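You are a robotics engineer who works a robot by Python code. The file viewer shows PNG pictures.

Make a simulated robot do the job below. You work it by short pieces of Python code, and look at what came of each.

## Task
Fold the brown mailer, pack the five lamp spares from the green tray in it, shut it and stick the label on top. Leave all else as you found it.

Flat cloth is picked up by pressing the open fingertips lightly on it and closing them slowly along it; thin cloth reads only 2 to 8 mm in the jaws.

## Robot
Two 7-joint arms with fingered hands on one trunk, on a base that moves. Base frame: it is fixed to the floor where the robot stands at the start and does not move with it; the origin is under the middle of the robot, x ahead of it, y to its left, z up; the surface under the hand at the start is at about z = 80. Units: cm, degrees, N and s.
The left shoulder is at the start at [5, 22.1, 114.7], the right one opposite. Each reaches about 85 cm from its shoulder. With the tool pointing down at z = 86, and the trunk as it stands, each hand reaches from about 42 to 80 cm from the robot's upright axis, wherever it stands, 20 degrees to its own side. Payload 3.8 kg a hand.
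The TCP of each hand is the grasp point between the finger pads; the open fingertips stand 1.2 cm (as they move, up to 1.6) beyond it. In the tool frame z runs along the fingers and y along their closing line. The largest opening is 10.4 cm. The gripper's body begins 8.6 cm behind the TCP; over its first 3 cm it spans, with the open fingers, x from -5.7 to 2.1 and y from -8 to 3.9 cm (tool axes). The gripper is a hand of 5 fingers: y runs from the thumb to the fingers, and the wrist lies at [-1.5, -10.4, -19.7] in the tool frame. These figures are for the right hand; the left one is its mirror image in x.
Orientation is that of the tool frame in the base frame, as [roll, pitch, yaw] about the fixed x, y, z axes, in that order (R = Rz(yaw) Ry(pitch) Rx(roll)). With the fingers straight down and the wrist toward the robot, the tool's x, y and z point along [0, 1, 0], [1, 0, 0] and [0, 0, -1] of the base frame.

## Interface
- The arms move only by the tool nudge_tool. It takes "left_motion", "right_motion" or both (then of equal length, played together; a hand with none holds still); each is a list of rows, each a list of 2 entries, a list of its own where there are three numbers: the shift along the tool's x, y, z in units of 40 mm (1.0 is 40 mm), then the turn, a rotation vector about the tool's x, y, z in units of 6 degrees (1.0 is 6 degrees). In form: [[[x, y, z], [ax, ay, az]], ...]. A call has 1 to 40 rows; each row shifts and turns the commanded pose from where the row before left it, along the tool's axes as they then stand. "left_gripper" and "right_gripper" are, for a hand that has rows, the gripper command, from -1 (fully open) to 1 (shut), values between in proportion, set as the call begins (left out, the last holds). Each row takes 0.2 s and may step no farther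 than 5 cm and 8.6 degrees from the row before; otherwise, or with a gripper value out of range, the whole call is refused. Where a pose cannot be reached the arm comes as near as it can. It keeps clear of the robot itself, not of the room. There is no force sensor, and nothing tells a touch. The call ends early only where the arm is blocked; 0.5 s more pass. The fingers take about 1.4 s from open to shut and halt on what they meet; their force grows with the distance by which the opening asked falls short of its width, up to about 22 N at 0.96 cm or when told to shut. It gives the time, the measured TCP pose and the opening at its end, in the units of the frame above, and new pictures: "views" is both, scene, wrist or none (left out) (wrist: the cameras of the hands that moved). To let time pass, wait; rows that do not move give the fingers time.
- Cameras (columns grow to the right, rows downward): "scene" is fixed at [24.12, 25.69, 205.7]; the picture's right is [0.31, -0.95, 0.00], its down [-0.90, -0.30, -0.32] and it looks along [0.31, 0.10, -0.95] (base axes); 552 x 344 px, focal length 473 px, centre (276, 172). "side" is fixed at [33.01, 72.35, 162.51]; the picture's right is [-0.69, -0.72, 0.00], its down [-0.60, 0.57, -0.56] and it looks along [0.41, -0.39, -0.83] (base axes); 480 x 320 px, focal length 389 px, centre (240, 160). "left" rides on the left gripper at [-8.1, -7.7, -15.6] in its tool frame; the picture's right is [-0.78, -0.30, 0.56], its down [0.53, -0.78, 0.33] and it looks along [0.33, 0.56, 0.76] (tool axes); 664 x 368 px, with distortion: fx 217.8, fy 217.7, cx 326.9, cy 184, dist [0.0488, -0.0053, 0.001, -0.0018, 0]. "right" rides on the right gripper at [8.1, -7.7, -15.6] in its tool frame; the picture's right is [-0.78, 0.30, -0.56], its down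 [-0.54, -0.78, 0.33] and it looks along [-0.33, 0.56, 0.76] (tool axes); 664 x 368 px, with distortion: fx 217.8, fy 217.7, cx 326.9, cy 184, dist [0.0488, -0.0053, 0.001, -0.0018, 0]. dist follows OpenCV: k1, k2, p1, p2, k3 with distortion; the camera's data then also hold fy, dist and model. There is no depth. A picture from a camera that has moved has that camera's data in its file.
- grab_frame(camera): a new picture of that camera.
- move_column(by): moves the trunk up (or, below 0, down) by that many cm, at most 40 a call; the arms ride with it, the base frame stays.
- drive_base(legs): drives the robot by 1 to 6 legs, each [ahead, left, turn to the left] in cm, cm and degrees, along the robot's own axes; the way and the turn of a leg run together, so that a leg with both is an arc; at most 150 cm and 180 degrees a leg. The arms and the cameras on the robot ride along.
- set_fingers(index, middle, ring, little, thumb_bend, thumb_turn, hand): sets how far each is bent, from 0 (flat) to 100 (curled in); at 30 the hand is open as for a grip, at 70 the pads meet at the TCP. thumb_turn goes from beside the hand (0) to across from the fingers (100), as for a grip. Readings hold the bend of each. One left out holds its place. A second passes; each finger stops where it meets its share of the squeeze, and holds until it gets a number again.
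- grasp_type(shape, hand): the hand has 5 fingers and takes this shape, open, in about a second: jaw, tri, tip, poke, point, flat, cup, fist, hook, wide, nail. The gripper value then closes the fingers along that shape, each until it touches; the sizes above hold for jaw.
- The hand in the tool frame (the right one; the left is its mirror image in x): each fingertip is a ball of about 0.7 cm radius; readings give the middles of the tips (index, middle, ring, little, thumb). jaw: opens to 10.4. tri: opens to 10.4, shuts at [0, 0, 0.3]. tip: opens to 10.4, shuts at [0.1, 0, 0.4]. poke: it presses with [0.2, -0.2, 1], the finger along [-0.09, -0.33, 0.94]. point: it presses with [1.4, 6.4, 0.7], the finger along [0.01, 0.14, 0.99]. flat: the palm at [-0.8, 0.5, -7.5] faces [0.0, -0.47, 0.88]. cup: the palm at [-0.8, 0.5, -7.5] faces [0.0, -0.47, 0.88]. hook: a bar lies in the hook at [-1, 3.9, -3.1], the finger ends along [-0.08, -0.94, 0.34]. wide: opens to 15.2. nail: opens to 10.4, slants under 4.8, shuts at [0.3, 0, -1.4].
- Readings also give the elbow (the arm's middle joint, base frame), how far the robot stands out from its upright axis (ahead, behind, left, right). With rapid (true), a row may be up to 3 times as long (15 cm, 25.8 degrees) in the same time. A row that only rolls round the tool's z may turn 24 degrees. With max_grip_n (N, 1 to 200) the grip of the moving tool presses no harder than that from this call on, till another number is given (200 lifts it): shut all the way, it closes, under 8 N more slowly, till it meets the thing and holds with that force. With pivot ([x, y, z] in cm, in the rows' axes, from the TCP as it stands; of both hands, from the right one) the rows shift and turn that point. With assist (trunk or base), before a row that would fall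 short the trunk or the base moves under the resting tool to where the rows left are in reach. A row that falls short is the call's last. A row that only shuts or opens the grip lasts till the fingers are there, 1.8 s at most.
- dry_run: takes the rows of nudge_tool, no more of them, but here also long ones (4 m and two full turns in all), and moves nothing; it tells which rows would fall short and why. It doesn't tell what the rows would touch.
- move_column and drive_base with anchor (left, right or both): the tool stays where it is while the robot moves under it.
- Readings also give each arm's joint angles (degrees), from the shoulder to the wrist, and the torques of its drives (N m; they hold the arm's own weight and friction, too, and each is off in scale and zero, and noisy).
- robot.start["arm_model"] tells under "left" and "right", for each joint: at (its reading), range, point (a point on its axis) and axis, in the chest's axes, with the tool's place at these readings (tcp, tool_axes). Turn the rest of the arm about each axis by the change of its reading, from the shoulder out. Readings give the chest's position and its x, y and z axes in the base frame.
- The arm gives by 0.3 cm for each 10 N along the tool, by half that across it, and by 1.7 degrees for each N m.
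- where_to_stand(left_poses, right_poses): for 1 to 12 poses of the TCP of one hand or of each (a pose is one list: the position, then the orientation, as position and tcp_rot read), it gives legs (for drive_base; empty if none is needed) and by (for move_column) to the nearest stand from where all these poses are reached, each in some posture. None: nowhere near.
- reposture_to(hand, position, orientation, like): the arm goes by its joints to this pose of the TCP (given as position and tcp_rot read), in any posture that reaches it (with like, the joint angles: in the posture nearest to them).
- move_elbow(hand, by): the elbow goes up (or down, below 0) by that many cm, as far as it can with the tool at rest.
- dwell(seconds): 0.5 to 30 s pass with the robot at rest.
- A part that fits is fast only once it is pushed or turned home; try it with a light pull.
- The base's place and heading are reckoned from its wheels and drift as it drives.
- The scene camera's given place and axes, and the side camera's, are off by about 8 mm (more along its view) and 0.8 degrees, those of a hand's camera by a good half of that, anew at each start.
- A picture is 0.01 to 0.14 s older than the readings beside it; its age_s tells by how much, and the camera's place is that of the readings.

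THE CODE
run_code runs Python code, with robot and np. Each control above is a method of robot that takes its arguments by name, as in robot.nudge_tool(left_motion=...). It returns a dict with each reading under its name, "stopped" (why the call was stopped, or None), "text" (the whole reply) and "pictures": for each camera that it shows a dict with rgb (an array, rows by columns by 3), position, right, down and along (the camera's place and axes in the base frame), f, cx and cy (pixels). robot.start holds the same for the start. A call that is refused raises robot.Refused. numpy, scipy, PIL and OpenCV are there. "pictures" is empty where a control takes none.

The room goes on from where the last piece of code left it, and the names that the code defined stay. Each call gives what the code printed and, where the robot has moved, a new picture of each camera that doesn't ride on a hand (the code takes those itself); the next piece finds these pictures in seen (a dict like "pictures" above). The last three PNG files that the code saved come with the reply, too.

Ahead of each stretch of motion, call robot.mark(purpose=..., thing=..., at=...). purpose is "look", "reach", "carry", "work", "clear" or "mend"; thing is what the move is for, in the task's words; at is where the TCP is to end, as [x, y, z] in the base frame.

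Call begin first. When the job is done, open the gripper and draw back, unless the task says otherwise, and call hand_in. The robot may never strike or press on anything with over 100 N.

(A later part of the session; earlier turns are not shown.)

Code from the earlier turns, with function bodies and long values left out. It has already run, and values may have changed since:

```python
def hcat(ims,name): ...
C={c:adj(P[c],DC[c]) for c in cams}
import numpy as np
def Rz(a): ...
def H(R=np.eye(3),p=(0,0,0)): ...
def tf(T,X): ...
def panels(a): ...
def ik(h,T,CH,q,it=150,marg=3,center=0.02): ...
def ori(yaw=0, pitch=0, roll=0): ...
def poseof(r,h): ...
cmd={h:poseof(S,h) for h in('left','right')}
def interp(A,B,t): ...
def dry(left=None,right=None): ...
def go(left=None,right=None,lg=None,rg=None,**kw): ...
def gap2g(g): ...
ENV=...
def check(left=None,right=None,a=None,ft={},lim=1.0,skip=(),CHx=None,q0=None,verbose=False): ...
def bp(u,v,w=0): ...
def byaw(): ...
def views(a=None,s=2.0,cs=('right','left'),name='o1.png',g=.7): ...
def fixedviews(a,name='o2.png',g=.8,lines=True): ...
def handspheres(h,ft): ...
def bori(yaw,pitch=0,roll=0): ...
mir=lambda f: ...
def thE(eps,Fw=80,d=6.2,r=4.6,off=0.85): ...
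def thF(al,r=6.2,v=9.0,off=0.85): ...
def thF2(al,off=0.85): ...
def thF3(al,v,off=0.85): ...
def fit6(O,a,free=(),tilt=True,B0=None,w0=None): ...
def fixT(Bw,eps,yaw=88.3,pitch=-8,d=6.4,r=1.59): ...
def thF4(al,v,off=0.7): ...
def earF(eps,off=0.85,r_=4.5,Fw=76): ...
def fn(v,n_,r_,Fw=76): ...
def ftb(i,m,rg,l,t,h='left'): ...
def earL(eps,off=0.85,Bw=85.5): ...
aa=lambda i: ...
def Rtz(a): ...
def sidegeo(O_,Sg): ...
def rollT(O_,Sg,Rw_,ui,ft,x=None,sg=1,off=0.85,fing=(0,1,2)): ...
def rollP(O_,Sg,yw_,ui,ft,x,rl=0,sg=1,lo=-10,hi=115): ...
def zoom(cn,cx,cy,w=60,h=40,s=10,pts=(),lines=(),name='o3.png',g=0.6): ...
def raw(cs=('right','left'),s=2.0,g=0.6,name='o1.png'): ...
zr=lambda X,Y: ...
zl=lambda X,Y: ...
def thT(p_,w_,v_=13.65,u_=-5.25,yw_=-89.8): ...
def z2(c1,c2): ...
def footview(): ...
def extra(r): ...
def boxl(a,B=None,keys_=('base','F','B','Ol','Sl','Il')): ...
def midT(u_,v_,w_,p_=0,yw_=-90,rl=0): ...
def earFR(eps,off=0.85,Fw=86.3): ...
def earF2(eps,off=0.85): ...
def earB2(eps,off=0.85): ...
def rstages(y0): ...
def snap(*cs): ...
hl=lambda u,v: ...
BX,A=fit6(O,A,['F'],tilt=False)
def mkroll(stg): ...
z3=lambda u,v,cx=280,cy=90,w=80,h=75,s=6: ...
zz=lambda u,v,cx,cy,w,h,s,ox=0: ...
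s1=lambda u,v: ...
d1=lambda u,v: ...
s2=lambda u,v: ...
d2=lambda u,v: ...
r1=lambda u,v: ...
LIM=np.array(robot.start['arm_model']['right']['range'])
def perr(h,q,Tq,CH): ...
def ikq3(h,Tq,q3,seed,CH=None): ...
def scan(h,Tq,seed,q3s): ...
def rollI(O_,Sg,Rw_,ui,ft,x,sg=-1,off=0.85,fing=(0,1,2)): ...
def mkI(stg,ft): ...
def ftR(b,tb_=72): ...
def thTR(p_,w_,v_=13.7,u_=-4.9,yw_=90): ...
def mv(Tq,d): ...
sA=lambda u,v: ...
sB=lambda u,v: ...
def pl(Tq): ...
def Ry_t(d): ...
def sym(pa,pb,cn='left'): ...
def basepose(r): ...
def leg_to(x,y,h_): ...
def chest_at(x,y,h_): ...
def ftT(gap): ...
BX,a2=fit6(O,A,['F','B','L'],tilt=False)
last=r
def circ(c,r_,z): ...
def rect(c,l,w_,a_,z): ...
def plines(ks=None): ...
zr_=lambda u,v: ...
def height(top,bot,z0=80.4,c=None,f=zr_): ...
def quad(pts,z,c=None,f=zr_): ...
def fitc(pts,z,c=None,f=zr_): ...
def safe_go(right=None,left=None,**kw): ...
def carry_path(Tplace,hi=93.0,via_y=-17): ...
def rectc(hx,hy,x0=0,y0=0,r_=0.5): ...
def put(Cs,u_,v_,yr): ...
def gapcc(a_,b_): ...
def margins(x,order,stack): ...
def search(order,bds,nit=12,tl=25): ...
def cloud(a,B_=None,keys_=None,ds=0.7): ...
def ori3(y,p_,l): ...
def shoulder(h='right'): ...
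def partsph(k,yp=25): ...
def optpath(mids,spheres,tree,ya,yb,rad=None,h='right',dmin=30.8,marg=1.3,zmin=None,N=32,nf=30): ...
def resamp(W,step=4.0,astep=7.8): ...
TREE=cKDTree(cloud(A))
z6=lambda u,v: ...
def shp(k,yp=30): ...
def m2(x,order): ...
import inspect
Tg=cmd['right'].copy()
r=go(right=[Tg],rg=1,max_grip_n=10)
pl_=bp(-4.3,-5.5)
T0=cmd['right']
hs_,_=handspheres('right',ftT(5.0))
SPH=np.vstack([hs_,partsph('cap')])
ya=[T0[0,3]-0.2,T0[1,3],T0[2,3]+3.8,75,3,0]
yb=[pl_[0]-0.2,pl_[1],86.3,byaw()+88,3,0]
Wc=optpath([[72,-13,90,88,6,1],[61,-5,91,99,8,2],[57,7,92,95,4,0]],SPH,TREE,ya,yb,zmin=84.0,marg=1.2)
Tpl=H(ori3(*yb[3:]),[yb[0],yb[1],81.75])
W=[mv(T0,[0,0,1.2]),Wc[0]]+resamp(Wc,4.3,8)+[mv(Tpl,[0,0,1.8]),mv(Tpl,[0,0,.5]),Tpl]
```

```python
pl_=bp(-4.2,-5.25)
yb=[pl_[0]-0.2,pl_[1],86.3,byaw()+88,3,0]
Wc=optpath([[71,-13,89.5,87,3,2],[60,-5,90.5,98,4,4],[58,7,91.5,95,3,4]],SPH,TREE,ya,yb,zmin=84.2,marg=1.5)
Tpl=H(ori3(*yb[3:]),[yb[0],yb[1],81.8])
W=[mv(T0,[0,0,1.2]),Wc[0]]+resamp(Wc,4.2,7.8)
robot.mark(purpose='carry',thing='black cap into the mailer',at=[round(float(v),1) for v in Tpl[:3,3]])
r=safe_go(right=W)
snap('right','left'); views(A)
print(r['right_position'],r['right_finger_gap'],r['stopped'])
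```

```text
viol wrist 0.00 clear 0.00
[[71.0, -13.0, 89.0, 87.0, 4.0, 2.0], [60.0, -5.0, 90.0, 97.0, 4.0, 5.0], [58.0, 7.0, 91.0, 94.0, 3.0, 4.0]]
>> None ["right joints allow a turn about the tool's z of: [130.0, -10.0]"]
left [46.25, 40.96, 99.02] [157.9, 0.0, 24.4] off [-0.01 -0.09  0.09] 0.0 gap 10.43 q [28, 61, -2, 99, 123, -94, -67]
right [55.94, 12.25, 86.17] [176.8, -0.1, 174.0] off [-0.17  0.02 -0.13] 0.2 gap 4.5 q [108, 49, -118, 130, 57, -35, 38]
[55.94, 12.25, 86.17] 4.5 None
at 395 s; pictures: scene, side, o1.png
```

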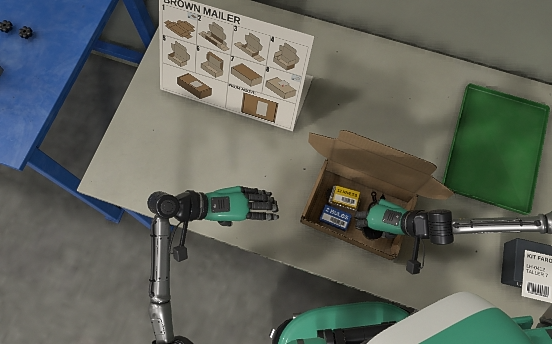

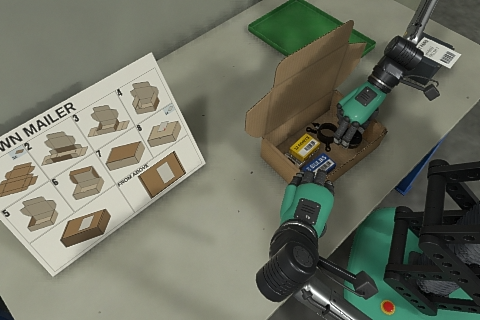

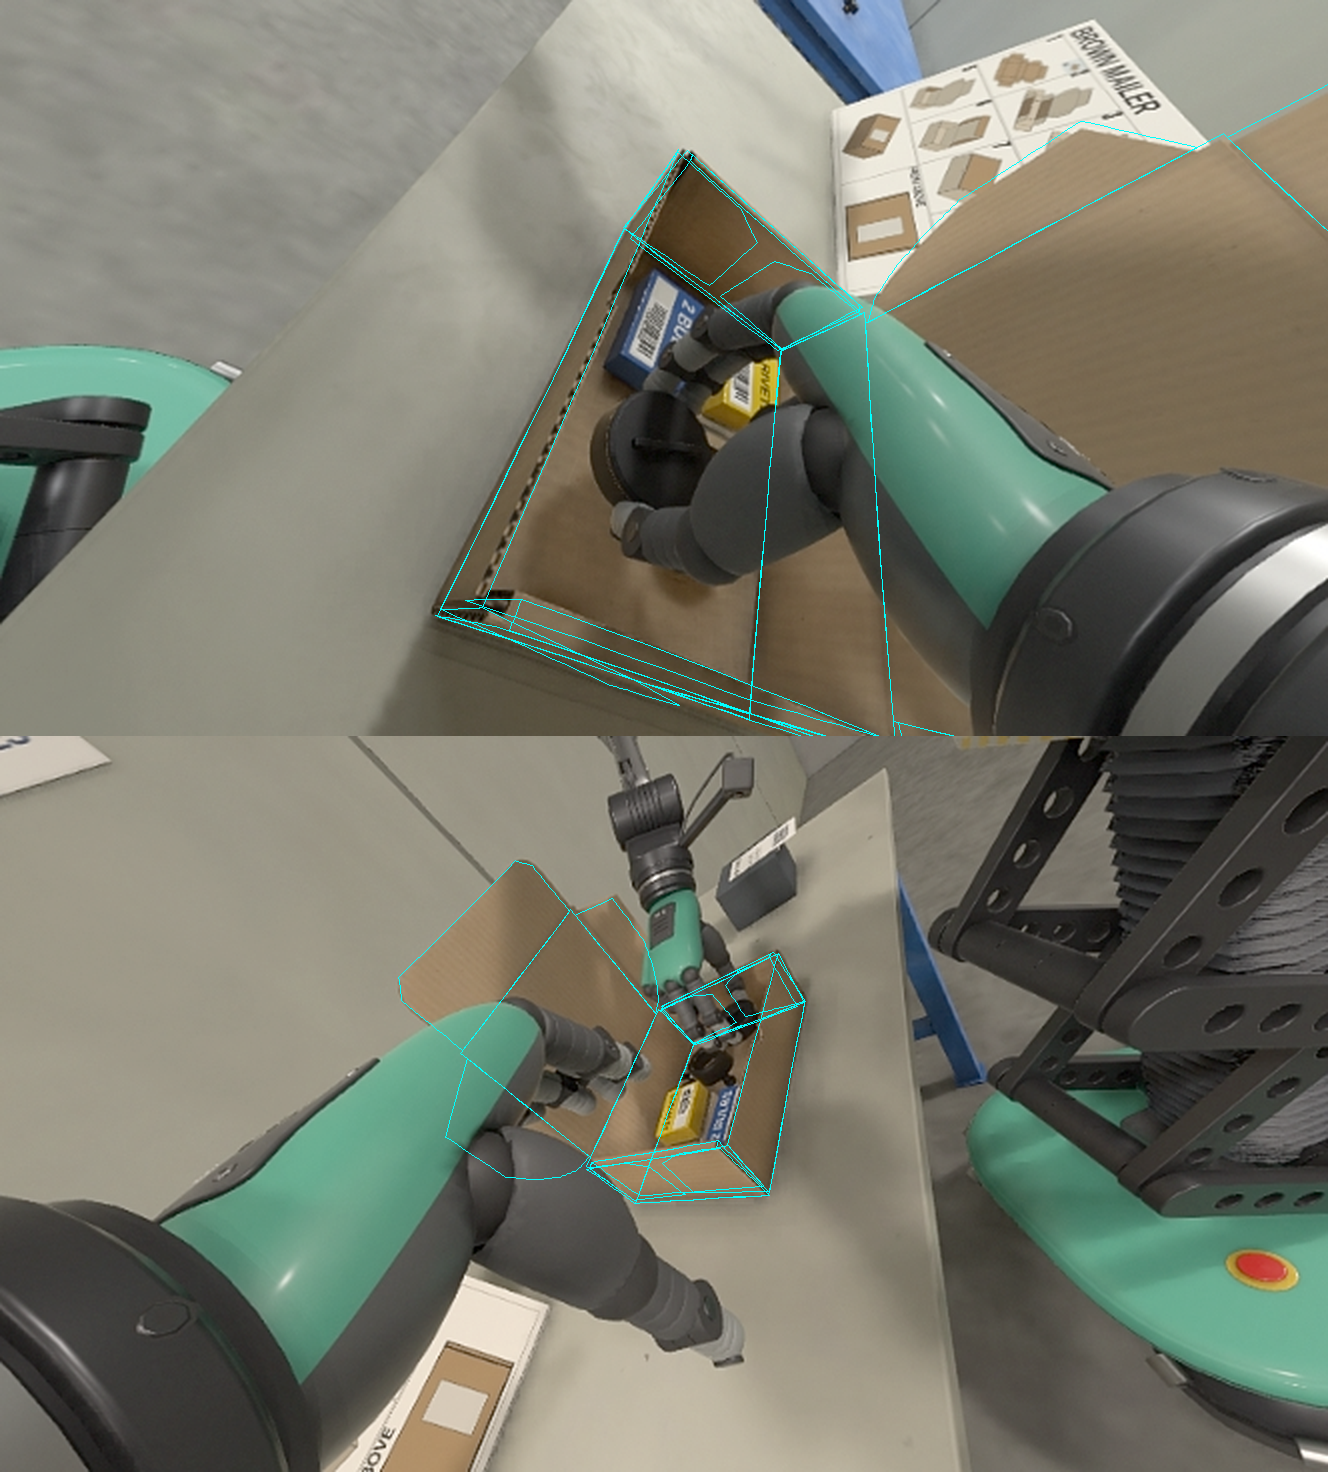

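```python
Tpl=mv(Tpl,[0.15,0,0.05])
r=safe_go(right=[mv(Tpl,[0,0,2.0]),mv(Tpl,[0,0,.6]),Tpl])
robot.mark(purpose='clear',thing='black cap',at=[round(float(v),1) for v in Tpl[:3,3]])
r=go(right=[Tpl],rg=gap2g(5.9))
snap('right','left'); views(A)
print(r['right_position'],r['right_finger_gap'],r['stopped'])
```

```text
>> None ["right joints allow a turn about the tool's z of: [140.0, -10.0]"]
left [46.29, 41.01, 99.04] [157.9, 0.0, 24.4] off [ 0.03 -0.04  0.11] 0.0 gap 10.43 q [28, 61, -2, 99, 123, -94, -67]
right [56.47, 12.19, 81.78] [176.8, 0.0, 174.0] off [ 0.21 -0.04 -0.07] 0.2 gap 4.5 q [102, 48, -120, 126, 48, -32, 41]
>> None ["right joints allow a turn about the tool's z of: [140.0, -10.0]"]
left [46.26, 40.99, 98.98] [157.9, 0.0, 24.4] off [ 0.   -0.06  0.05] 0.0 gap 10.43 q [28, 61, -2, 99, 122, -94, -67]
right [56.44, 12.18, 81.78] [176.8, 0.0, 174.0] off [ 0.18 -0.05 -0.07] 0.2 gap 5.8 q [102, 48, -120, 126, 48, -32, 41]
[56.44, 12.18, 81.78] 5.8 None
at 397 s; pictures: scene, side, o1.png
```

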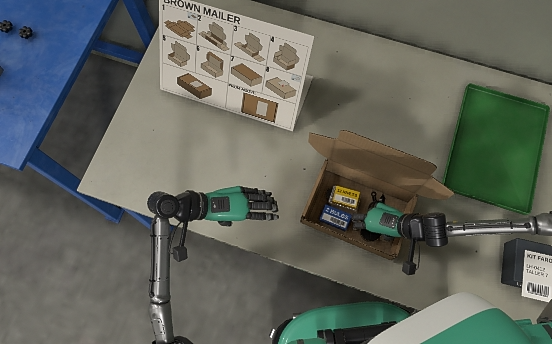

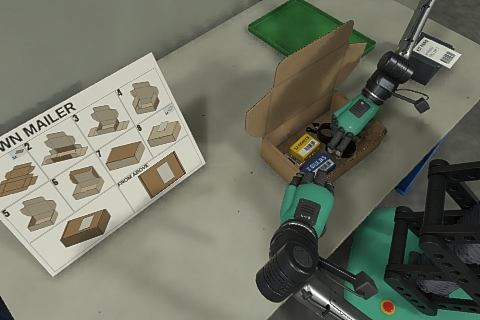

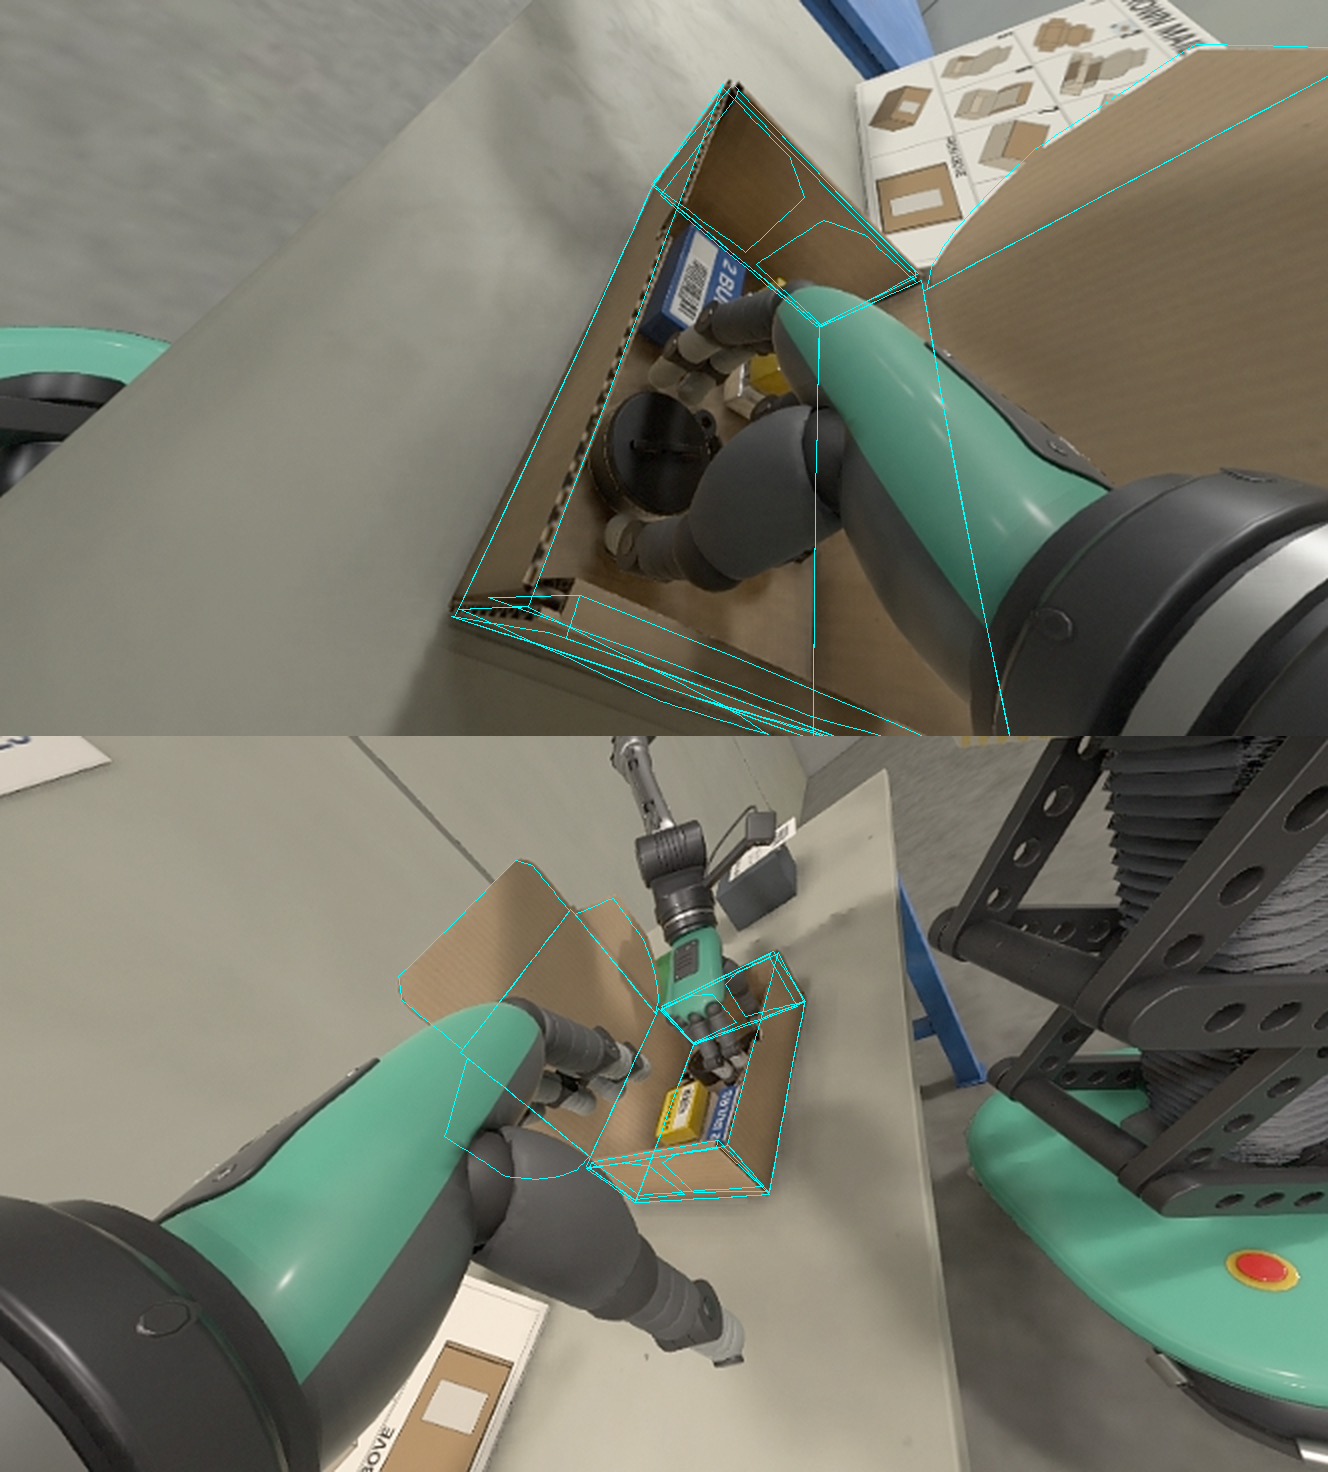

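```python
cL=C['left']; TL=poseof(last,'left')
def tl(p): return tf(TL,np.array(p,float))
Ls=[[tl([-0.6,y,-10]),tl([-0.6,y,2])] for y in range(0,10,2)]+[[tl([-0.6,0,z]),tl([-0.6,8,z])] for z in range(-10,3,2)]
I=zoom('left',280,175,70,55,9,lines=Ls,pts=[tl(p) for p in last['left_fingertips']])
print(last['left_fingertips'])
pn=panels(A)
for k in ['L','T','Dl','Dr','F']: print(k,np.round(np.array(pn[k][1]),2).tolist())
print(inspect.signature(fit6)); print(ENV.keys() if isinstance(ENV,dict) else [e[0] for e in ENV])
```

```text
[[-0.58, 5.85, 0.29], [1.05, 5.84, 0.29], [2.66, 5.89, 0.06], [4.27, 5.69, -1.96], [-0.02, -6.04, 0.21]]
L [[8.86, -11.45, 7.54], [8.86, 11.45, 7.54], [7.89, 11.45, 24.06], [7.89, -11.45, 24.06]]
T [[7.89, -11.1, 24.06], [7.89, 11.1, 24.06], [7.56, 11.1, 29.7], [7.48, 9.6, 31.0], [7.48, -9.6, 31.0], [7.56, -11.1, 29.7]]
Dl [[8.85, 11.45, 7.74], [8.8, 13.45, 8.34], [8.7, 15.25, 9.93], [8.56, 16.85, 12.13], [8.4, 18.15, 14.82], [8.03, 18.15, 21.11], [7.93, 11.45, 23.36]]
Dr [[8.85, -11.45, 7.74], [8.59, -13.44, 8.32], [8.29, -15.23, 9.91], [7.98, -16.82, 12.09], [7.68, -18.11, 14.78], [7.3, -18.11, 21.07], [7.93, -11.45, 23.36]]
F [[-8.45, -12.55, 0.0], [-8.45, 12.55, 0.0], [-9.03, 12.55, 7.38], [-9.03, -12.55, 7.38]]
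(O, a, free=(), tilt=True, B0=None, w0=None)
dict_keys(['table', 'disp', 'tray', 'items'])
at 397 s; pictures: o3.png
```

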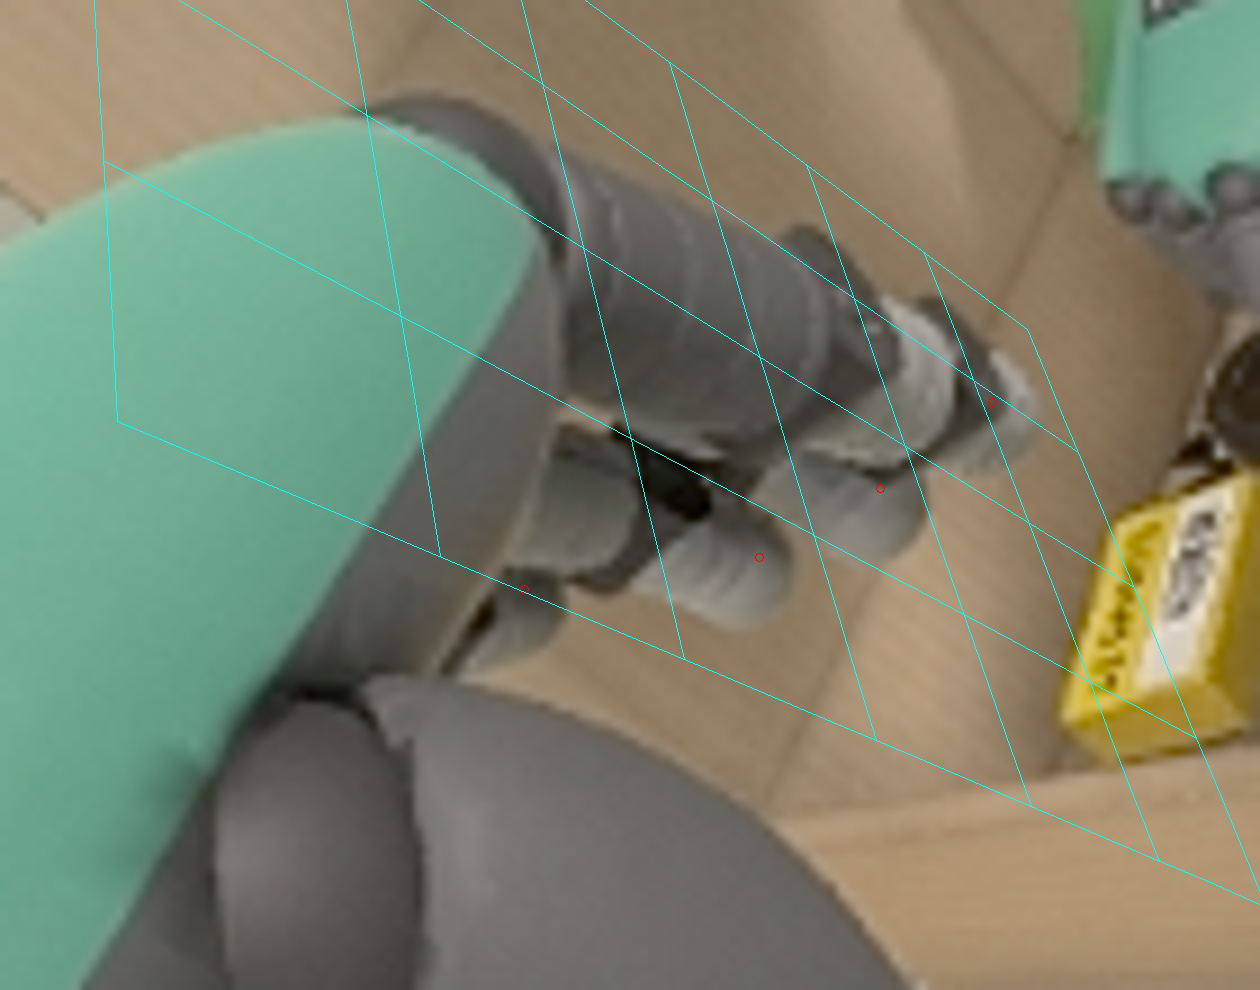

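```python
T0=cmd['right']
Tu=H(ori3(70,6,0),[55.0,10.0,96.0])
W=[mv(T0,[0,0,1.5]),mv(T0,[0,0.2,4.8]),mv(T0,[-0.2,0.2,8.3])]
W+=resamp([W[-1],Tu],3.5,7)
print(dry(right=W)[:60]); check(None,W,A,ft={'right':ftT(5.8)},lim=1.0)
print(shoulder('right'), np.linalg.norm(tf(Tu,np.array([-1.5,-10.4,-19.7]))-shoulder('right')))
print(LIM)
```

```text
every row is in reach
right fingertips at the last pose, as 
rows 6 ik err {'left': np.float64(0.0), 'right': np.float64(0.9)} end q {'left': [27, 62, -3, 99, 123, -93, -68], 'right': [111, 58, -102, 141, 64, -52, 49]}
  r Sr/thumb 0.91@0; r Ir/thumb 0.91@0
[ 34.25 -20.01 114.8 ] 25.28914539377866
(h, T, CH, q, it=150, marg=3, center=0.02)
[[ -66.  170.]
 [ -23.  147.]
 [-147.  147.]
 [   2.  144.]
 [-164.  164.]
 [-115.  115.]
 [-172.  172.]]
at 397 s; pictures: scene, side
```

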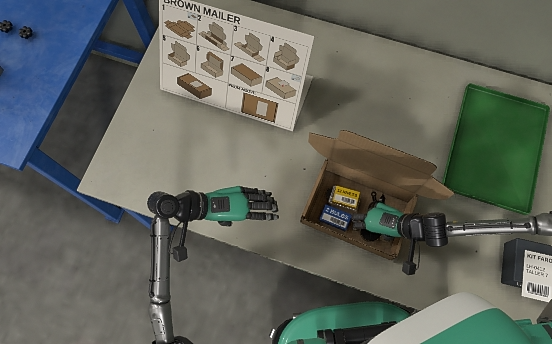

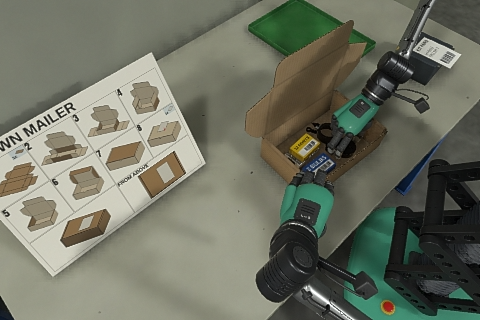

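```python
# flat-hand frames: finger direction f, palm normal n (box frame) -> tool rotation
FA=np.radians(54)   # finger direction from tool z toward +y
def flatR(f,n,FA_=None):
    a=FA if FA_ is None else FA_
    f=np.array(f,float); f/=np.linalg.norm(f); n=np.array(n,float); n-=f*(f@n); n/=np.linalg.norm(n)
    z=f*np.cos(a)+n*np.sin(a); y=f*np.sin(a)-n*np.cos(a); return np.c_[np.cross(y,z),y,z]
def flatT(h,f,n,X,tp=None):
    tp=np.array([-1.1 if h=='right' else 1.1,10.5,-2.0]) if tp is None else np.array(tp)
    R_=BX[:3,:3]@flatR(f,n); return H(R_,tf(BX,np.array(X,float))-R_@tp)
def sideT(h,g,dn,X,**k):
    m=1 if h=='right' else -1; g=np.radians(g); dn=np.radians(dn)
    return flatT(h,[np.cos(g)*np.cos(dn),m*np.sin(g)*np.cos(dn),-np.sin(dn)],[-np.sin(g),m*np.cos(g),0],[X[0],-m*X[1],X[2]],**k)
c25,s25=np.cos(np.radians(25)),np.sin(np.radians(25))
KEY={'right':[flatT('right',[c25,0,-s25],[0,0,-1],[10,-3,31]),flatT('right',[c25,0,-s25],[0,0,-1],[3.5,-3,23.5]),
      sideT('right',25,20,[10.3,18.3,18.5]),sideT('right',40,20,[3.3,11.7,18.5]),sideT('right',40,5,[-2.4,11.5,12]),
      H(bori(10,30),bp(-5,-1,16)),H(bori(10,20),bp(-8,-1,8)),H(ori(0,70),[52,-29,88]),H(bori(0,70),bp(-6,-1,9))],
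     'left':[sideT('left',25,20,[10.3,18.3,18.5]),sideT('left',40,20,[3.3,11.7,18.5]),sideT('left',40,5,[-2.4,11.5,12]),
      sideT('left',95,45,[9.7,4,4.5]),flatT('left',[0.3,-0.85,-0.45],[0,0,-1],[3,-1,8.5])]}
for st in [(8,10,0),(8,5,0),(12,8,-4),(5,10,-4),(10,14,-8),(4,6,0)]:
    CH=chest_at(*st); print(st)
    for h in ('right','left'):
        q=np.array(last[h+'_joint angles'],float) if h=='left' else np.array([40,45,-30,110,-40,-40,0.]); o=[]
        sh=tf(CH,np.array([3.97,-22.12 if h=='right' else 22.12,0.02]))
        for Tq in KEY[h]:
            res=ik(h,Tq,CH,q); q=np.array(res[0]); wr=tf(Tq,np.array([-1.5 if h=='right' else 1.5,-10.4,-19.7]))
            o.append('%d/%.1f/m%d'%(np.linalg.norm(wr-sh),np.max(res[1]),np.min(np.minimum(q-LIM[:,0],LIM[:,1]-q))))
        print('  ',h,o)
```

```text
(8, 10, 0)
   right ['44/0.0/m3', '39/0.0/m3', '34/0.0/m3', '31/0.0/m6', '31/0.0/m5', '35/0.0/m6', '37/0.0/m9', '39/0.0/m28', '45/0.0/m3']
   left ['42/0.0/m38', '39/0.0/m30', '39/0.0/m22', '64/1.9/m7', '47/10.0/m3']
(8, 5, 0)
   right ['47/0.0/m3', '42/0.0/m3', '34/0.0/m5', '32/0.0/m8', '32/0.0/m13', '39/0.0/m4', '40/0.0/m7', '36/0.0/m11', '48/0.0/m3']
   left ['44/0.0/m37', '41/0.0/m25', '41/0.0/m22', '65/2.5/m4', '48/0.0/m45']
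(12, 8, -4)
   right ['44/1.0/m3', '39/0.0/m3', '32/0.0/m3', '29/0.0/m7', '30/0.0/m10', '35/0.0/m4', '37/0.0/m8', '36/0.0/m17', '45/0.0/m3']
   left ['38/0.0/m29', '35/0.0/m22', '36/0.0/m24', '59/0.0/m5', '42/0.0/m38']
(5, 10, -4)
   right ['48/0.0/m3', '42/0.0/m7', '39/0.0/m3', '36/0.0/m5', '35/0.0/m6', '39/0.0/m6', '40/0.0/m9', '41/0.0/m35', '47/0.0/m3']
   left ['43/0.0/m42', '40/0.0/m29', '40/0.0/m22', '66/3.0/m7', '48/0.0/m48']
(10, 14, -8)
   right ['43/0.0/m3', '37/0.0/m3', '35/0.0/m3', '33/0.0/m6', '32/0.0/m6', '34/0.0/m9', '35/0.0/m13', '41/0.0/m35', '43/0.0/m3']
   left ['36/0.0/m24', '33/0.0/m17', '34/0.0/m19', '59/0.0/m9', '42/0.0/m37']
(4, 6, 0)
   right ['50/0.0/m3', '44/0.0/m7', '38/0.0/m5', '36/0.0/m8', '35/0.0/m10', '41/0.0/m5', '42/0.0/m8', '39/0.0/m20', '49/0.0/m3']
   left ['47/0.0/m46', '44/0.0/m35', '43/0.0/m21', '69/5.4/m3', '51/7.0/m3']
at 397 s; pictures: none, as the robot has not moved
```

```python
st=(10,13,-4); CH=chest_at(*st)
rs=np.random.default_rng(0)
for h in ('right','left'):
    for i,Tq in enumerate(KEY[h]):
        sols=[]
        for k in range(10):
            q0=LIM[:,0]+(LIM[:,1]-LIM[:,0])*rs.uniform(.15,.85,7)
            q,e=ik(h,Tq,CH,q0)[:2]; q=np.array(q)
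            if np.max(e)<0.2:
                m=np.min(np.minimum(q-LIM[:,0],LIM[:,1]-q))
                if not any(np.abs(q-s[1]).max()<40 for s in sols): sols.append((m,q))
        sols.sort(key=lambda s:-s[0])
        print(h,i,[(int(m),np.round(q).astype(int).tolist()) for m,q in sols[:3]])
print(robot.start['arm_model']['right'] if False else '')
```

```text
right 0 [(3, [167, -7, -137, 105, 104, -39, 95]), (3, [77, 5, -55, 105, -158, 112, -119]), (3, [53, -20, -34, 105, -20, -112, 27])]
right 1 [(19, [151, 3, -124, 119, -104, 58, -61]), (3, [76, 13, -69, 119, 25, -112, 78]), (3, [30, -20, -43, 119, 147, 108, -156])]
right 2 [(19, [20, 26, -9, 124, 52, -59, 82]), (19, [21, 31, -12, 124, -127, 55, -95]), (6, [20, -17, 9, 124, 35, -86, 53])]
right 3 [(9, [117, 68, -124, 131, -154, 4, -24]), (8, [130, 63, -138, 131, 129, 6, 56]), (7, [14, -15, 5, 131, 46, -94, 51])]
right 4 [(13, [61, 72, -94, 130, -98, -18, -114]), (13, [35, 71, -66, 130, 70, 11, 73]), (13, [-14, -7, 3, 131, 71, -68, 23])]
right 5 [(18, [94, 21, -99, 126, 14, -92, 98]), (18, [21, -2, -49, 126, -31, -81, 32]), (3, [40, 12, -61, 126, 161, 90, -129])]
right 6 [(20, [47, 18, -72, 123, -9, -92, 66]), (6, [99, 16, -112, 123, -157, 87, -69]), (3, [-7, -20, -42, 123, -41, -65, 12])]
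right 7 [(33, [-31, 32, 18, 111, 23, 30, 14]), (33, [-12, 88, -38, 111, 91, 74, -20]), (21, [75, 89, -126, 111, 92, 76, -20])]
right 8 [(30, [34, 16, -84, 103, -80, -84, 92]), (3, [-21, -20, -35, 103, 21, 33, -56])]
left 0 [(26, [77, 89, -81, 116, -38, 17, -146]), (23, [47, 88, -51, 116, 140, -18, 36]), (12, [-30, 93, 24, 116, 152, -16, 26])]
left 1 [(21, [2, 46, 15, 123, -80, 61, -128]), (11, [97, 93, -102, 123, 152, -28, 19]), (4, [42, 94, -49, 123, -20, 27, -167])]
left 2 [(22, [-8, 3, 29, 122, 93, -83, 22]), (16, [-31, 57, 14, 122, 147, -37, -7]), (9, [4, -13, 39, 122, -99, 101, -159])]
left 3 [(3, [103, -2, 143, 35, 71, 104, 145]), (3, [103, 21, -143, 35, -1, 92, 162]), (3, [95, -8, 115, 35, -81, -112, -35])]
left 4 [(38, [62, 62, -66, 102, -75, 49, 133]), (28, [27, 28, -8, 102, 69, -86, -49]), (6, [-46, 141, 18, 102, 21, 26, 69])]
at 397 s; pictures: none, as the robot has not moved
```

```python
T0=cmd['right']
Tu=H(ori3(78,6,0),[57.5,15.0,95.0])
W=[mv(T0,[0,0,1.5]),mv(T0,[0,0.3,4.8]),mv(T0,[0.2,0.8,8.5])]
W+=resamp([W[-1],Tu],3.5,7)
t_=dry(right=W); print(t_[:60]); check(None,W,A,ft={'right':ftT(5.8)},lim=1.0)
robot.mark(purpose='clear',thing='black cap, out of the mailer',at=[57.5,15,95])
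r=safe_go(right=W)
snap('right','left','scene','side'); views(A); fixedviews(A)
print(leg_to(7,11,-4), r['stands out'])
```

```text
every row is in reach
right fingertips at the last pose, as 
rows 5 ik err {'left': np.float64(0.0), 'right': np.float64(0.0)} end q {'left': [27, 62, -3, 99, 123, -93, -68], 'right': [114, 49, -108, 130, 67, -42, 41]}
  r Sr/thumb 0.91@0; r Ir/thumb 0.91@0
>> None ["right joints allow a turn about the tool's z of: [130.0, -200.0]"]
left [46.25, 41.0, 98.99] [157.9, 0.0, 24.4] off [-0.01 -0.05  0.06] 0.0 gap 10.43 q [28, 61, -2, 99, 123, -94, -67]
right [57.69, 15.27, 95.08] [173.8, 0.1, 168.1] off [0.19 0.27 0.08] 0.2 gap 5.8 q [119, 47, -112, 130, 68, -39, 42]
[-11.1, 15.3, -29.2] [48.5, 39.0, 54.6, 48.2]
at 399 s; pictures: scene, side, o1.png, o2.png
```

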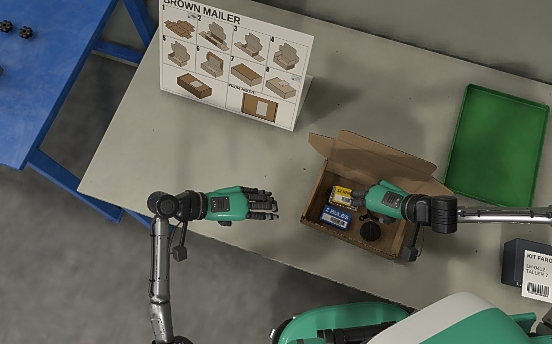

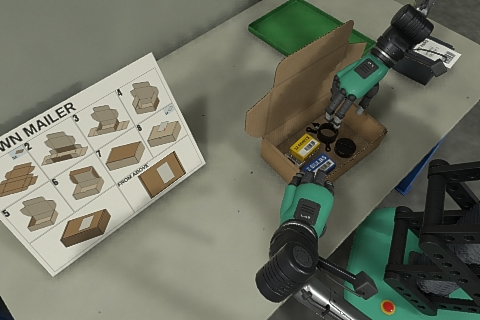

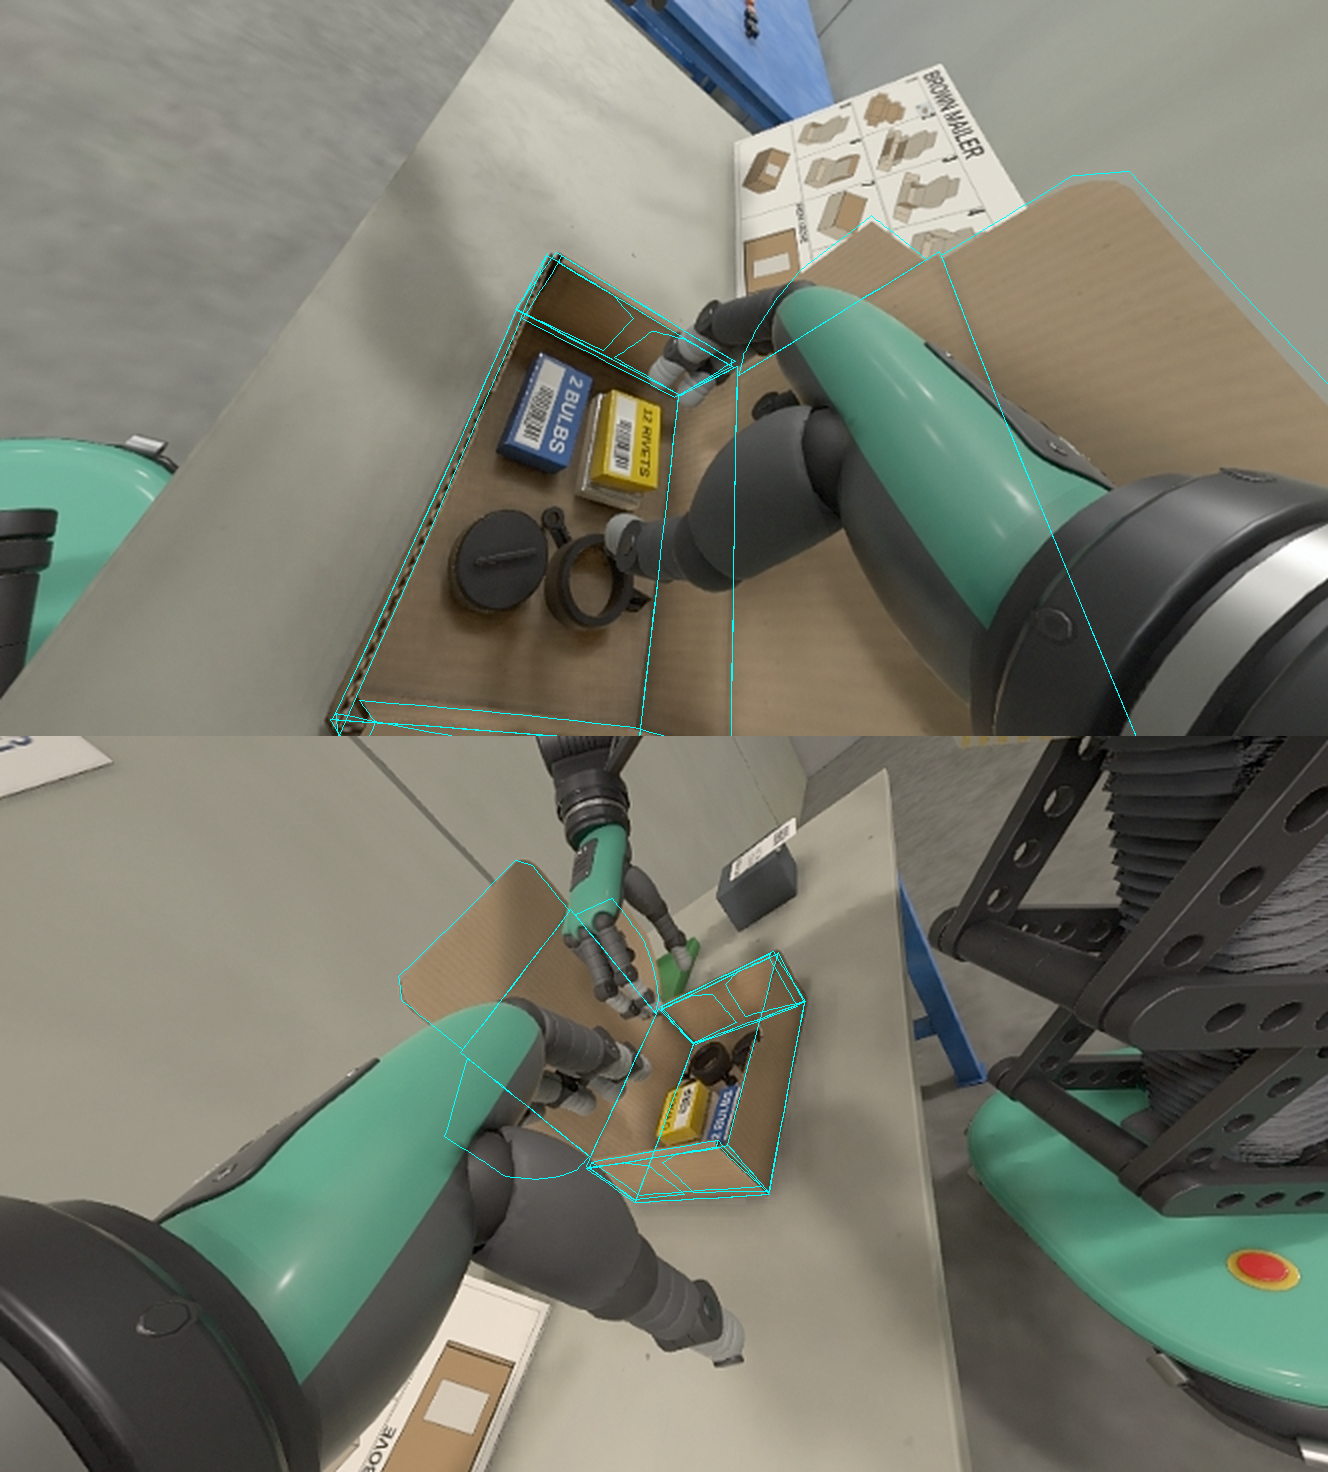

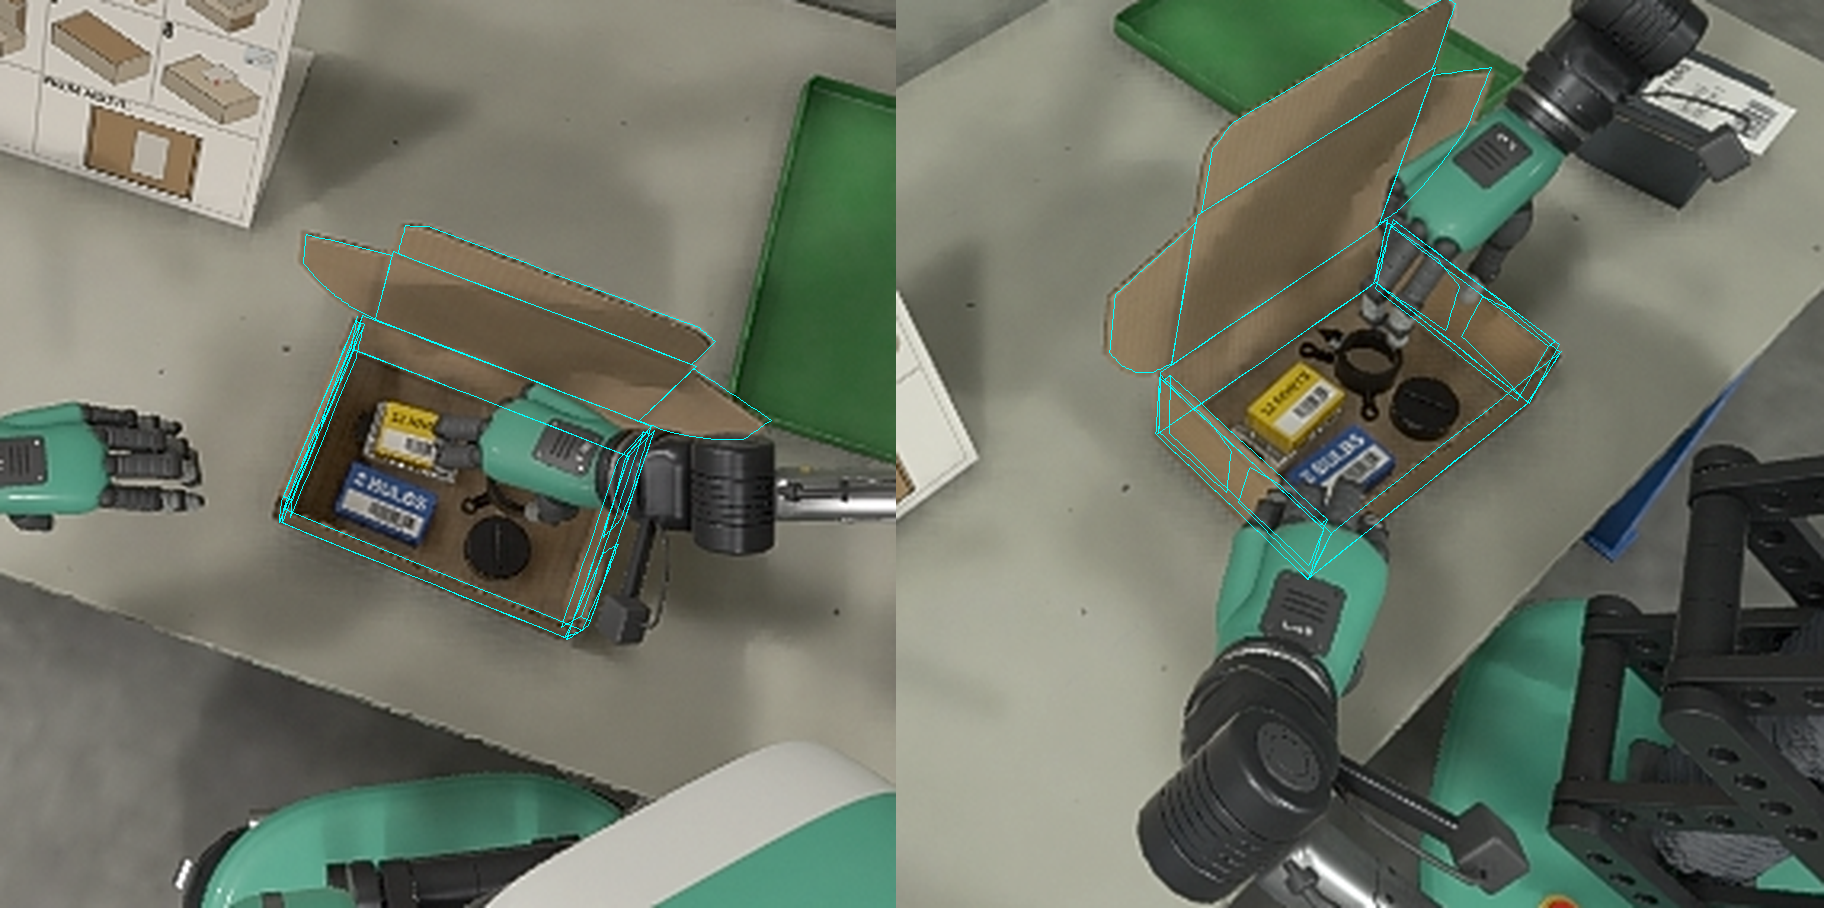

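```python
leg=leg_to(7,11,-4); B0_=basepose(last)
def arc(leg,s):
    a=np.radians(leg[2])*s; t=np.array(leg[:2])*s
    Vm=np.eye(2) if abs(a)<1e-6 else np.array([[np.sin(a),-(1-np.cos(a))],[1-np.cos(a),np.sin(a)]])/a
    return H(Rz(np.degrees(a)),(*(Vm@t),0))
mn=9
for h in ('left','right'):
    sp,_=handspheres(h,last[h+'_fingertips']); o=[]
    for s in np.linspace(0,1,9):
        Tq=B0_@arc(leg,s)@np.linalg.inv(B0_)@cmd[h]; X=tf(Tq,sp[:,:3]); o.append(round(float((TREE.query(X)[0]-sp[:,3]).min()),1))
    print(h,o,np.round(Tq[:3,3],1)); mn=min(mn,min(o))
if mn>2:
    robot.mark(purpose='reach',thing='mailer lid (stand square to it for shutting)',at=[round(float(v),1) for v in Tq[:3,3]])
    r=robot.drive_base(legs=[leg]); last=r
    for h in ('left','right'): cmd[h]=poseof(r,h)
    print(r['stopped'],r['robot x, y, heading'],r['left_position'],r['right_position'])
    snap('right','left','scene','side'); views(A)
```

```text
left [14.1, 13.8, 13.5, 13.2, 13.0, 12.8, 12.7, 12.6, 12.6] [50.4 35.9 98.9]
right [5.2, 6.1, 6.6, 6.2, 6.0, 6.1, 6.5, 6.7, 6.8] [47.5  7.7 95. ]
None [6.71, 10.68, -3.5] [50.33, 36.1, 98.89] [47.87, 7.89, 94.99]
at 401 s; pictures: scene, side, o1.png
```

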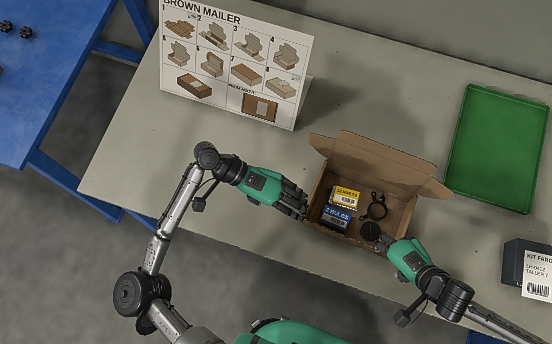

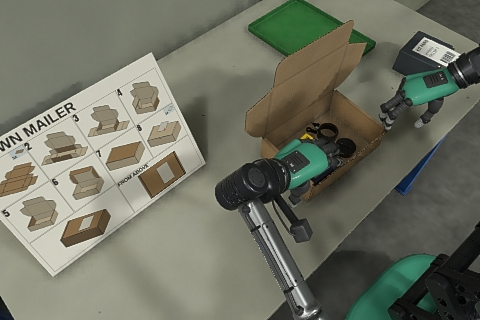

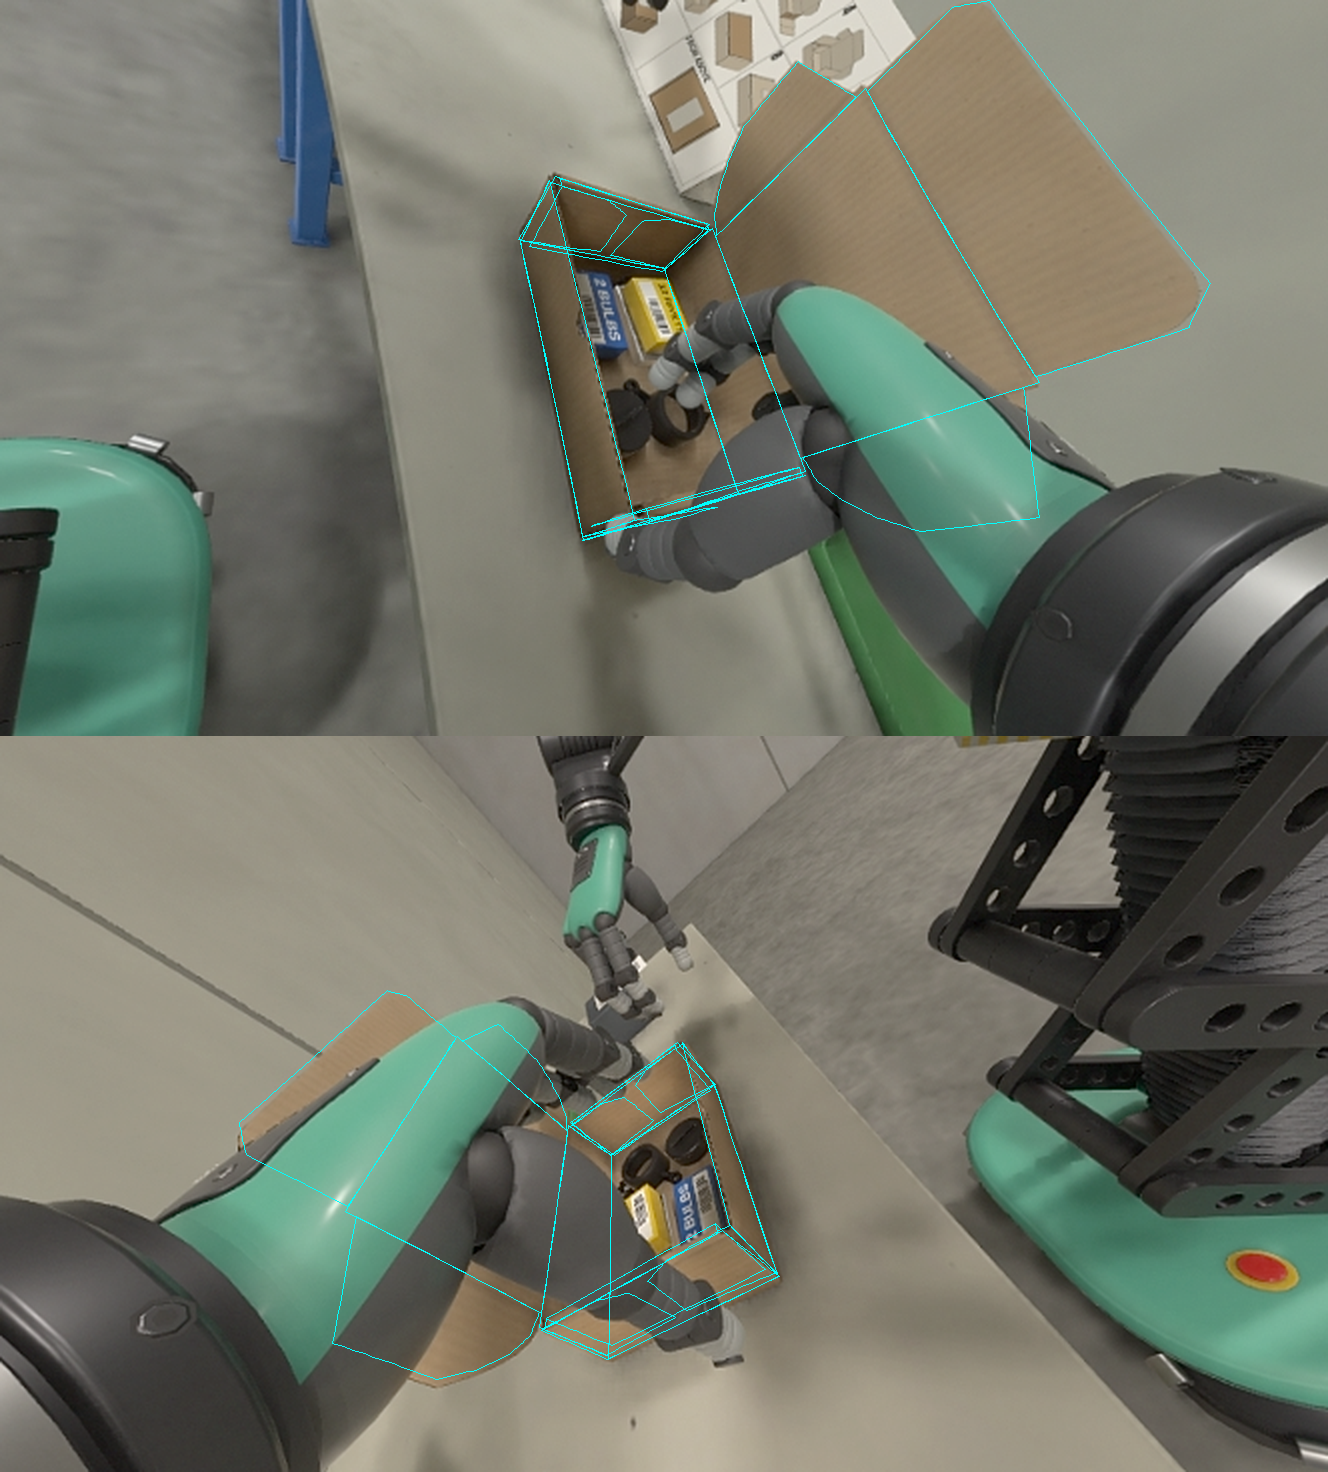

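```python
robot.mark(purpose='reach',thing='tuck and dust flaps of the mailer lid',at=[60,14,112])
r=robot.grasp_type(shape='flat',hand='right'); r=robot.grasp_type(shape='flat',hand='left'); last=r
print(r['right_fingertips'],r['right_bend'],r['left_fingertips'],r['left_bend'])
snap('right','left','scene','side'); views(A)
TR=poseof(last,'right'); TL=poseof(last,'left')
I1=zoom('left',300,60,60,55,7,pts=[tf(TR,np.array(p)) for p in last['right_fingertips']],name=None)
I2=zoom('right',380,160,90,55,7,pts=[tf(TR,np.array(p)) for p in last['right_fingertips']],name=None)
hcat([I1,I2],'o3.png')
```

```text
[[1.07, 9.56, -2.53], [-1.07, 10.64, -1.99], [-3.3, 9.82, -2.33], [-5.48, 7.45, -3.64], [4.08, 5.73, -4.77]] [1.0, 0.0, 0.0, 0.0, 32.0, 0.0] [[-1.09, 9.34, -2.14], [1.09, 10.17, -1.62], [3.25, 9.12, -1.83], [5.29, 7.18, -3.09], [-4.85, 5.12, -4.46]] [2.0, 3.0, 6.0, 5.0, 33.0, 10.0]
at 403 s; pictures: scene, side, o1.png
```

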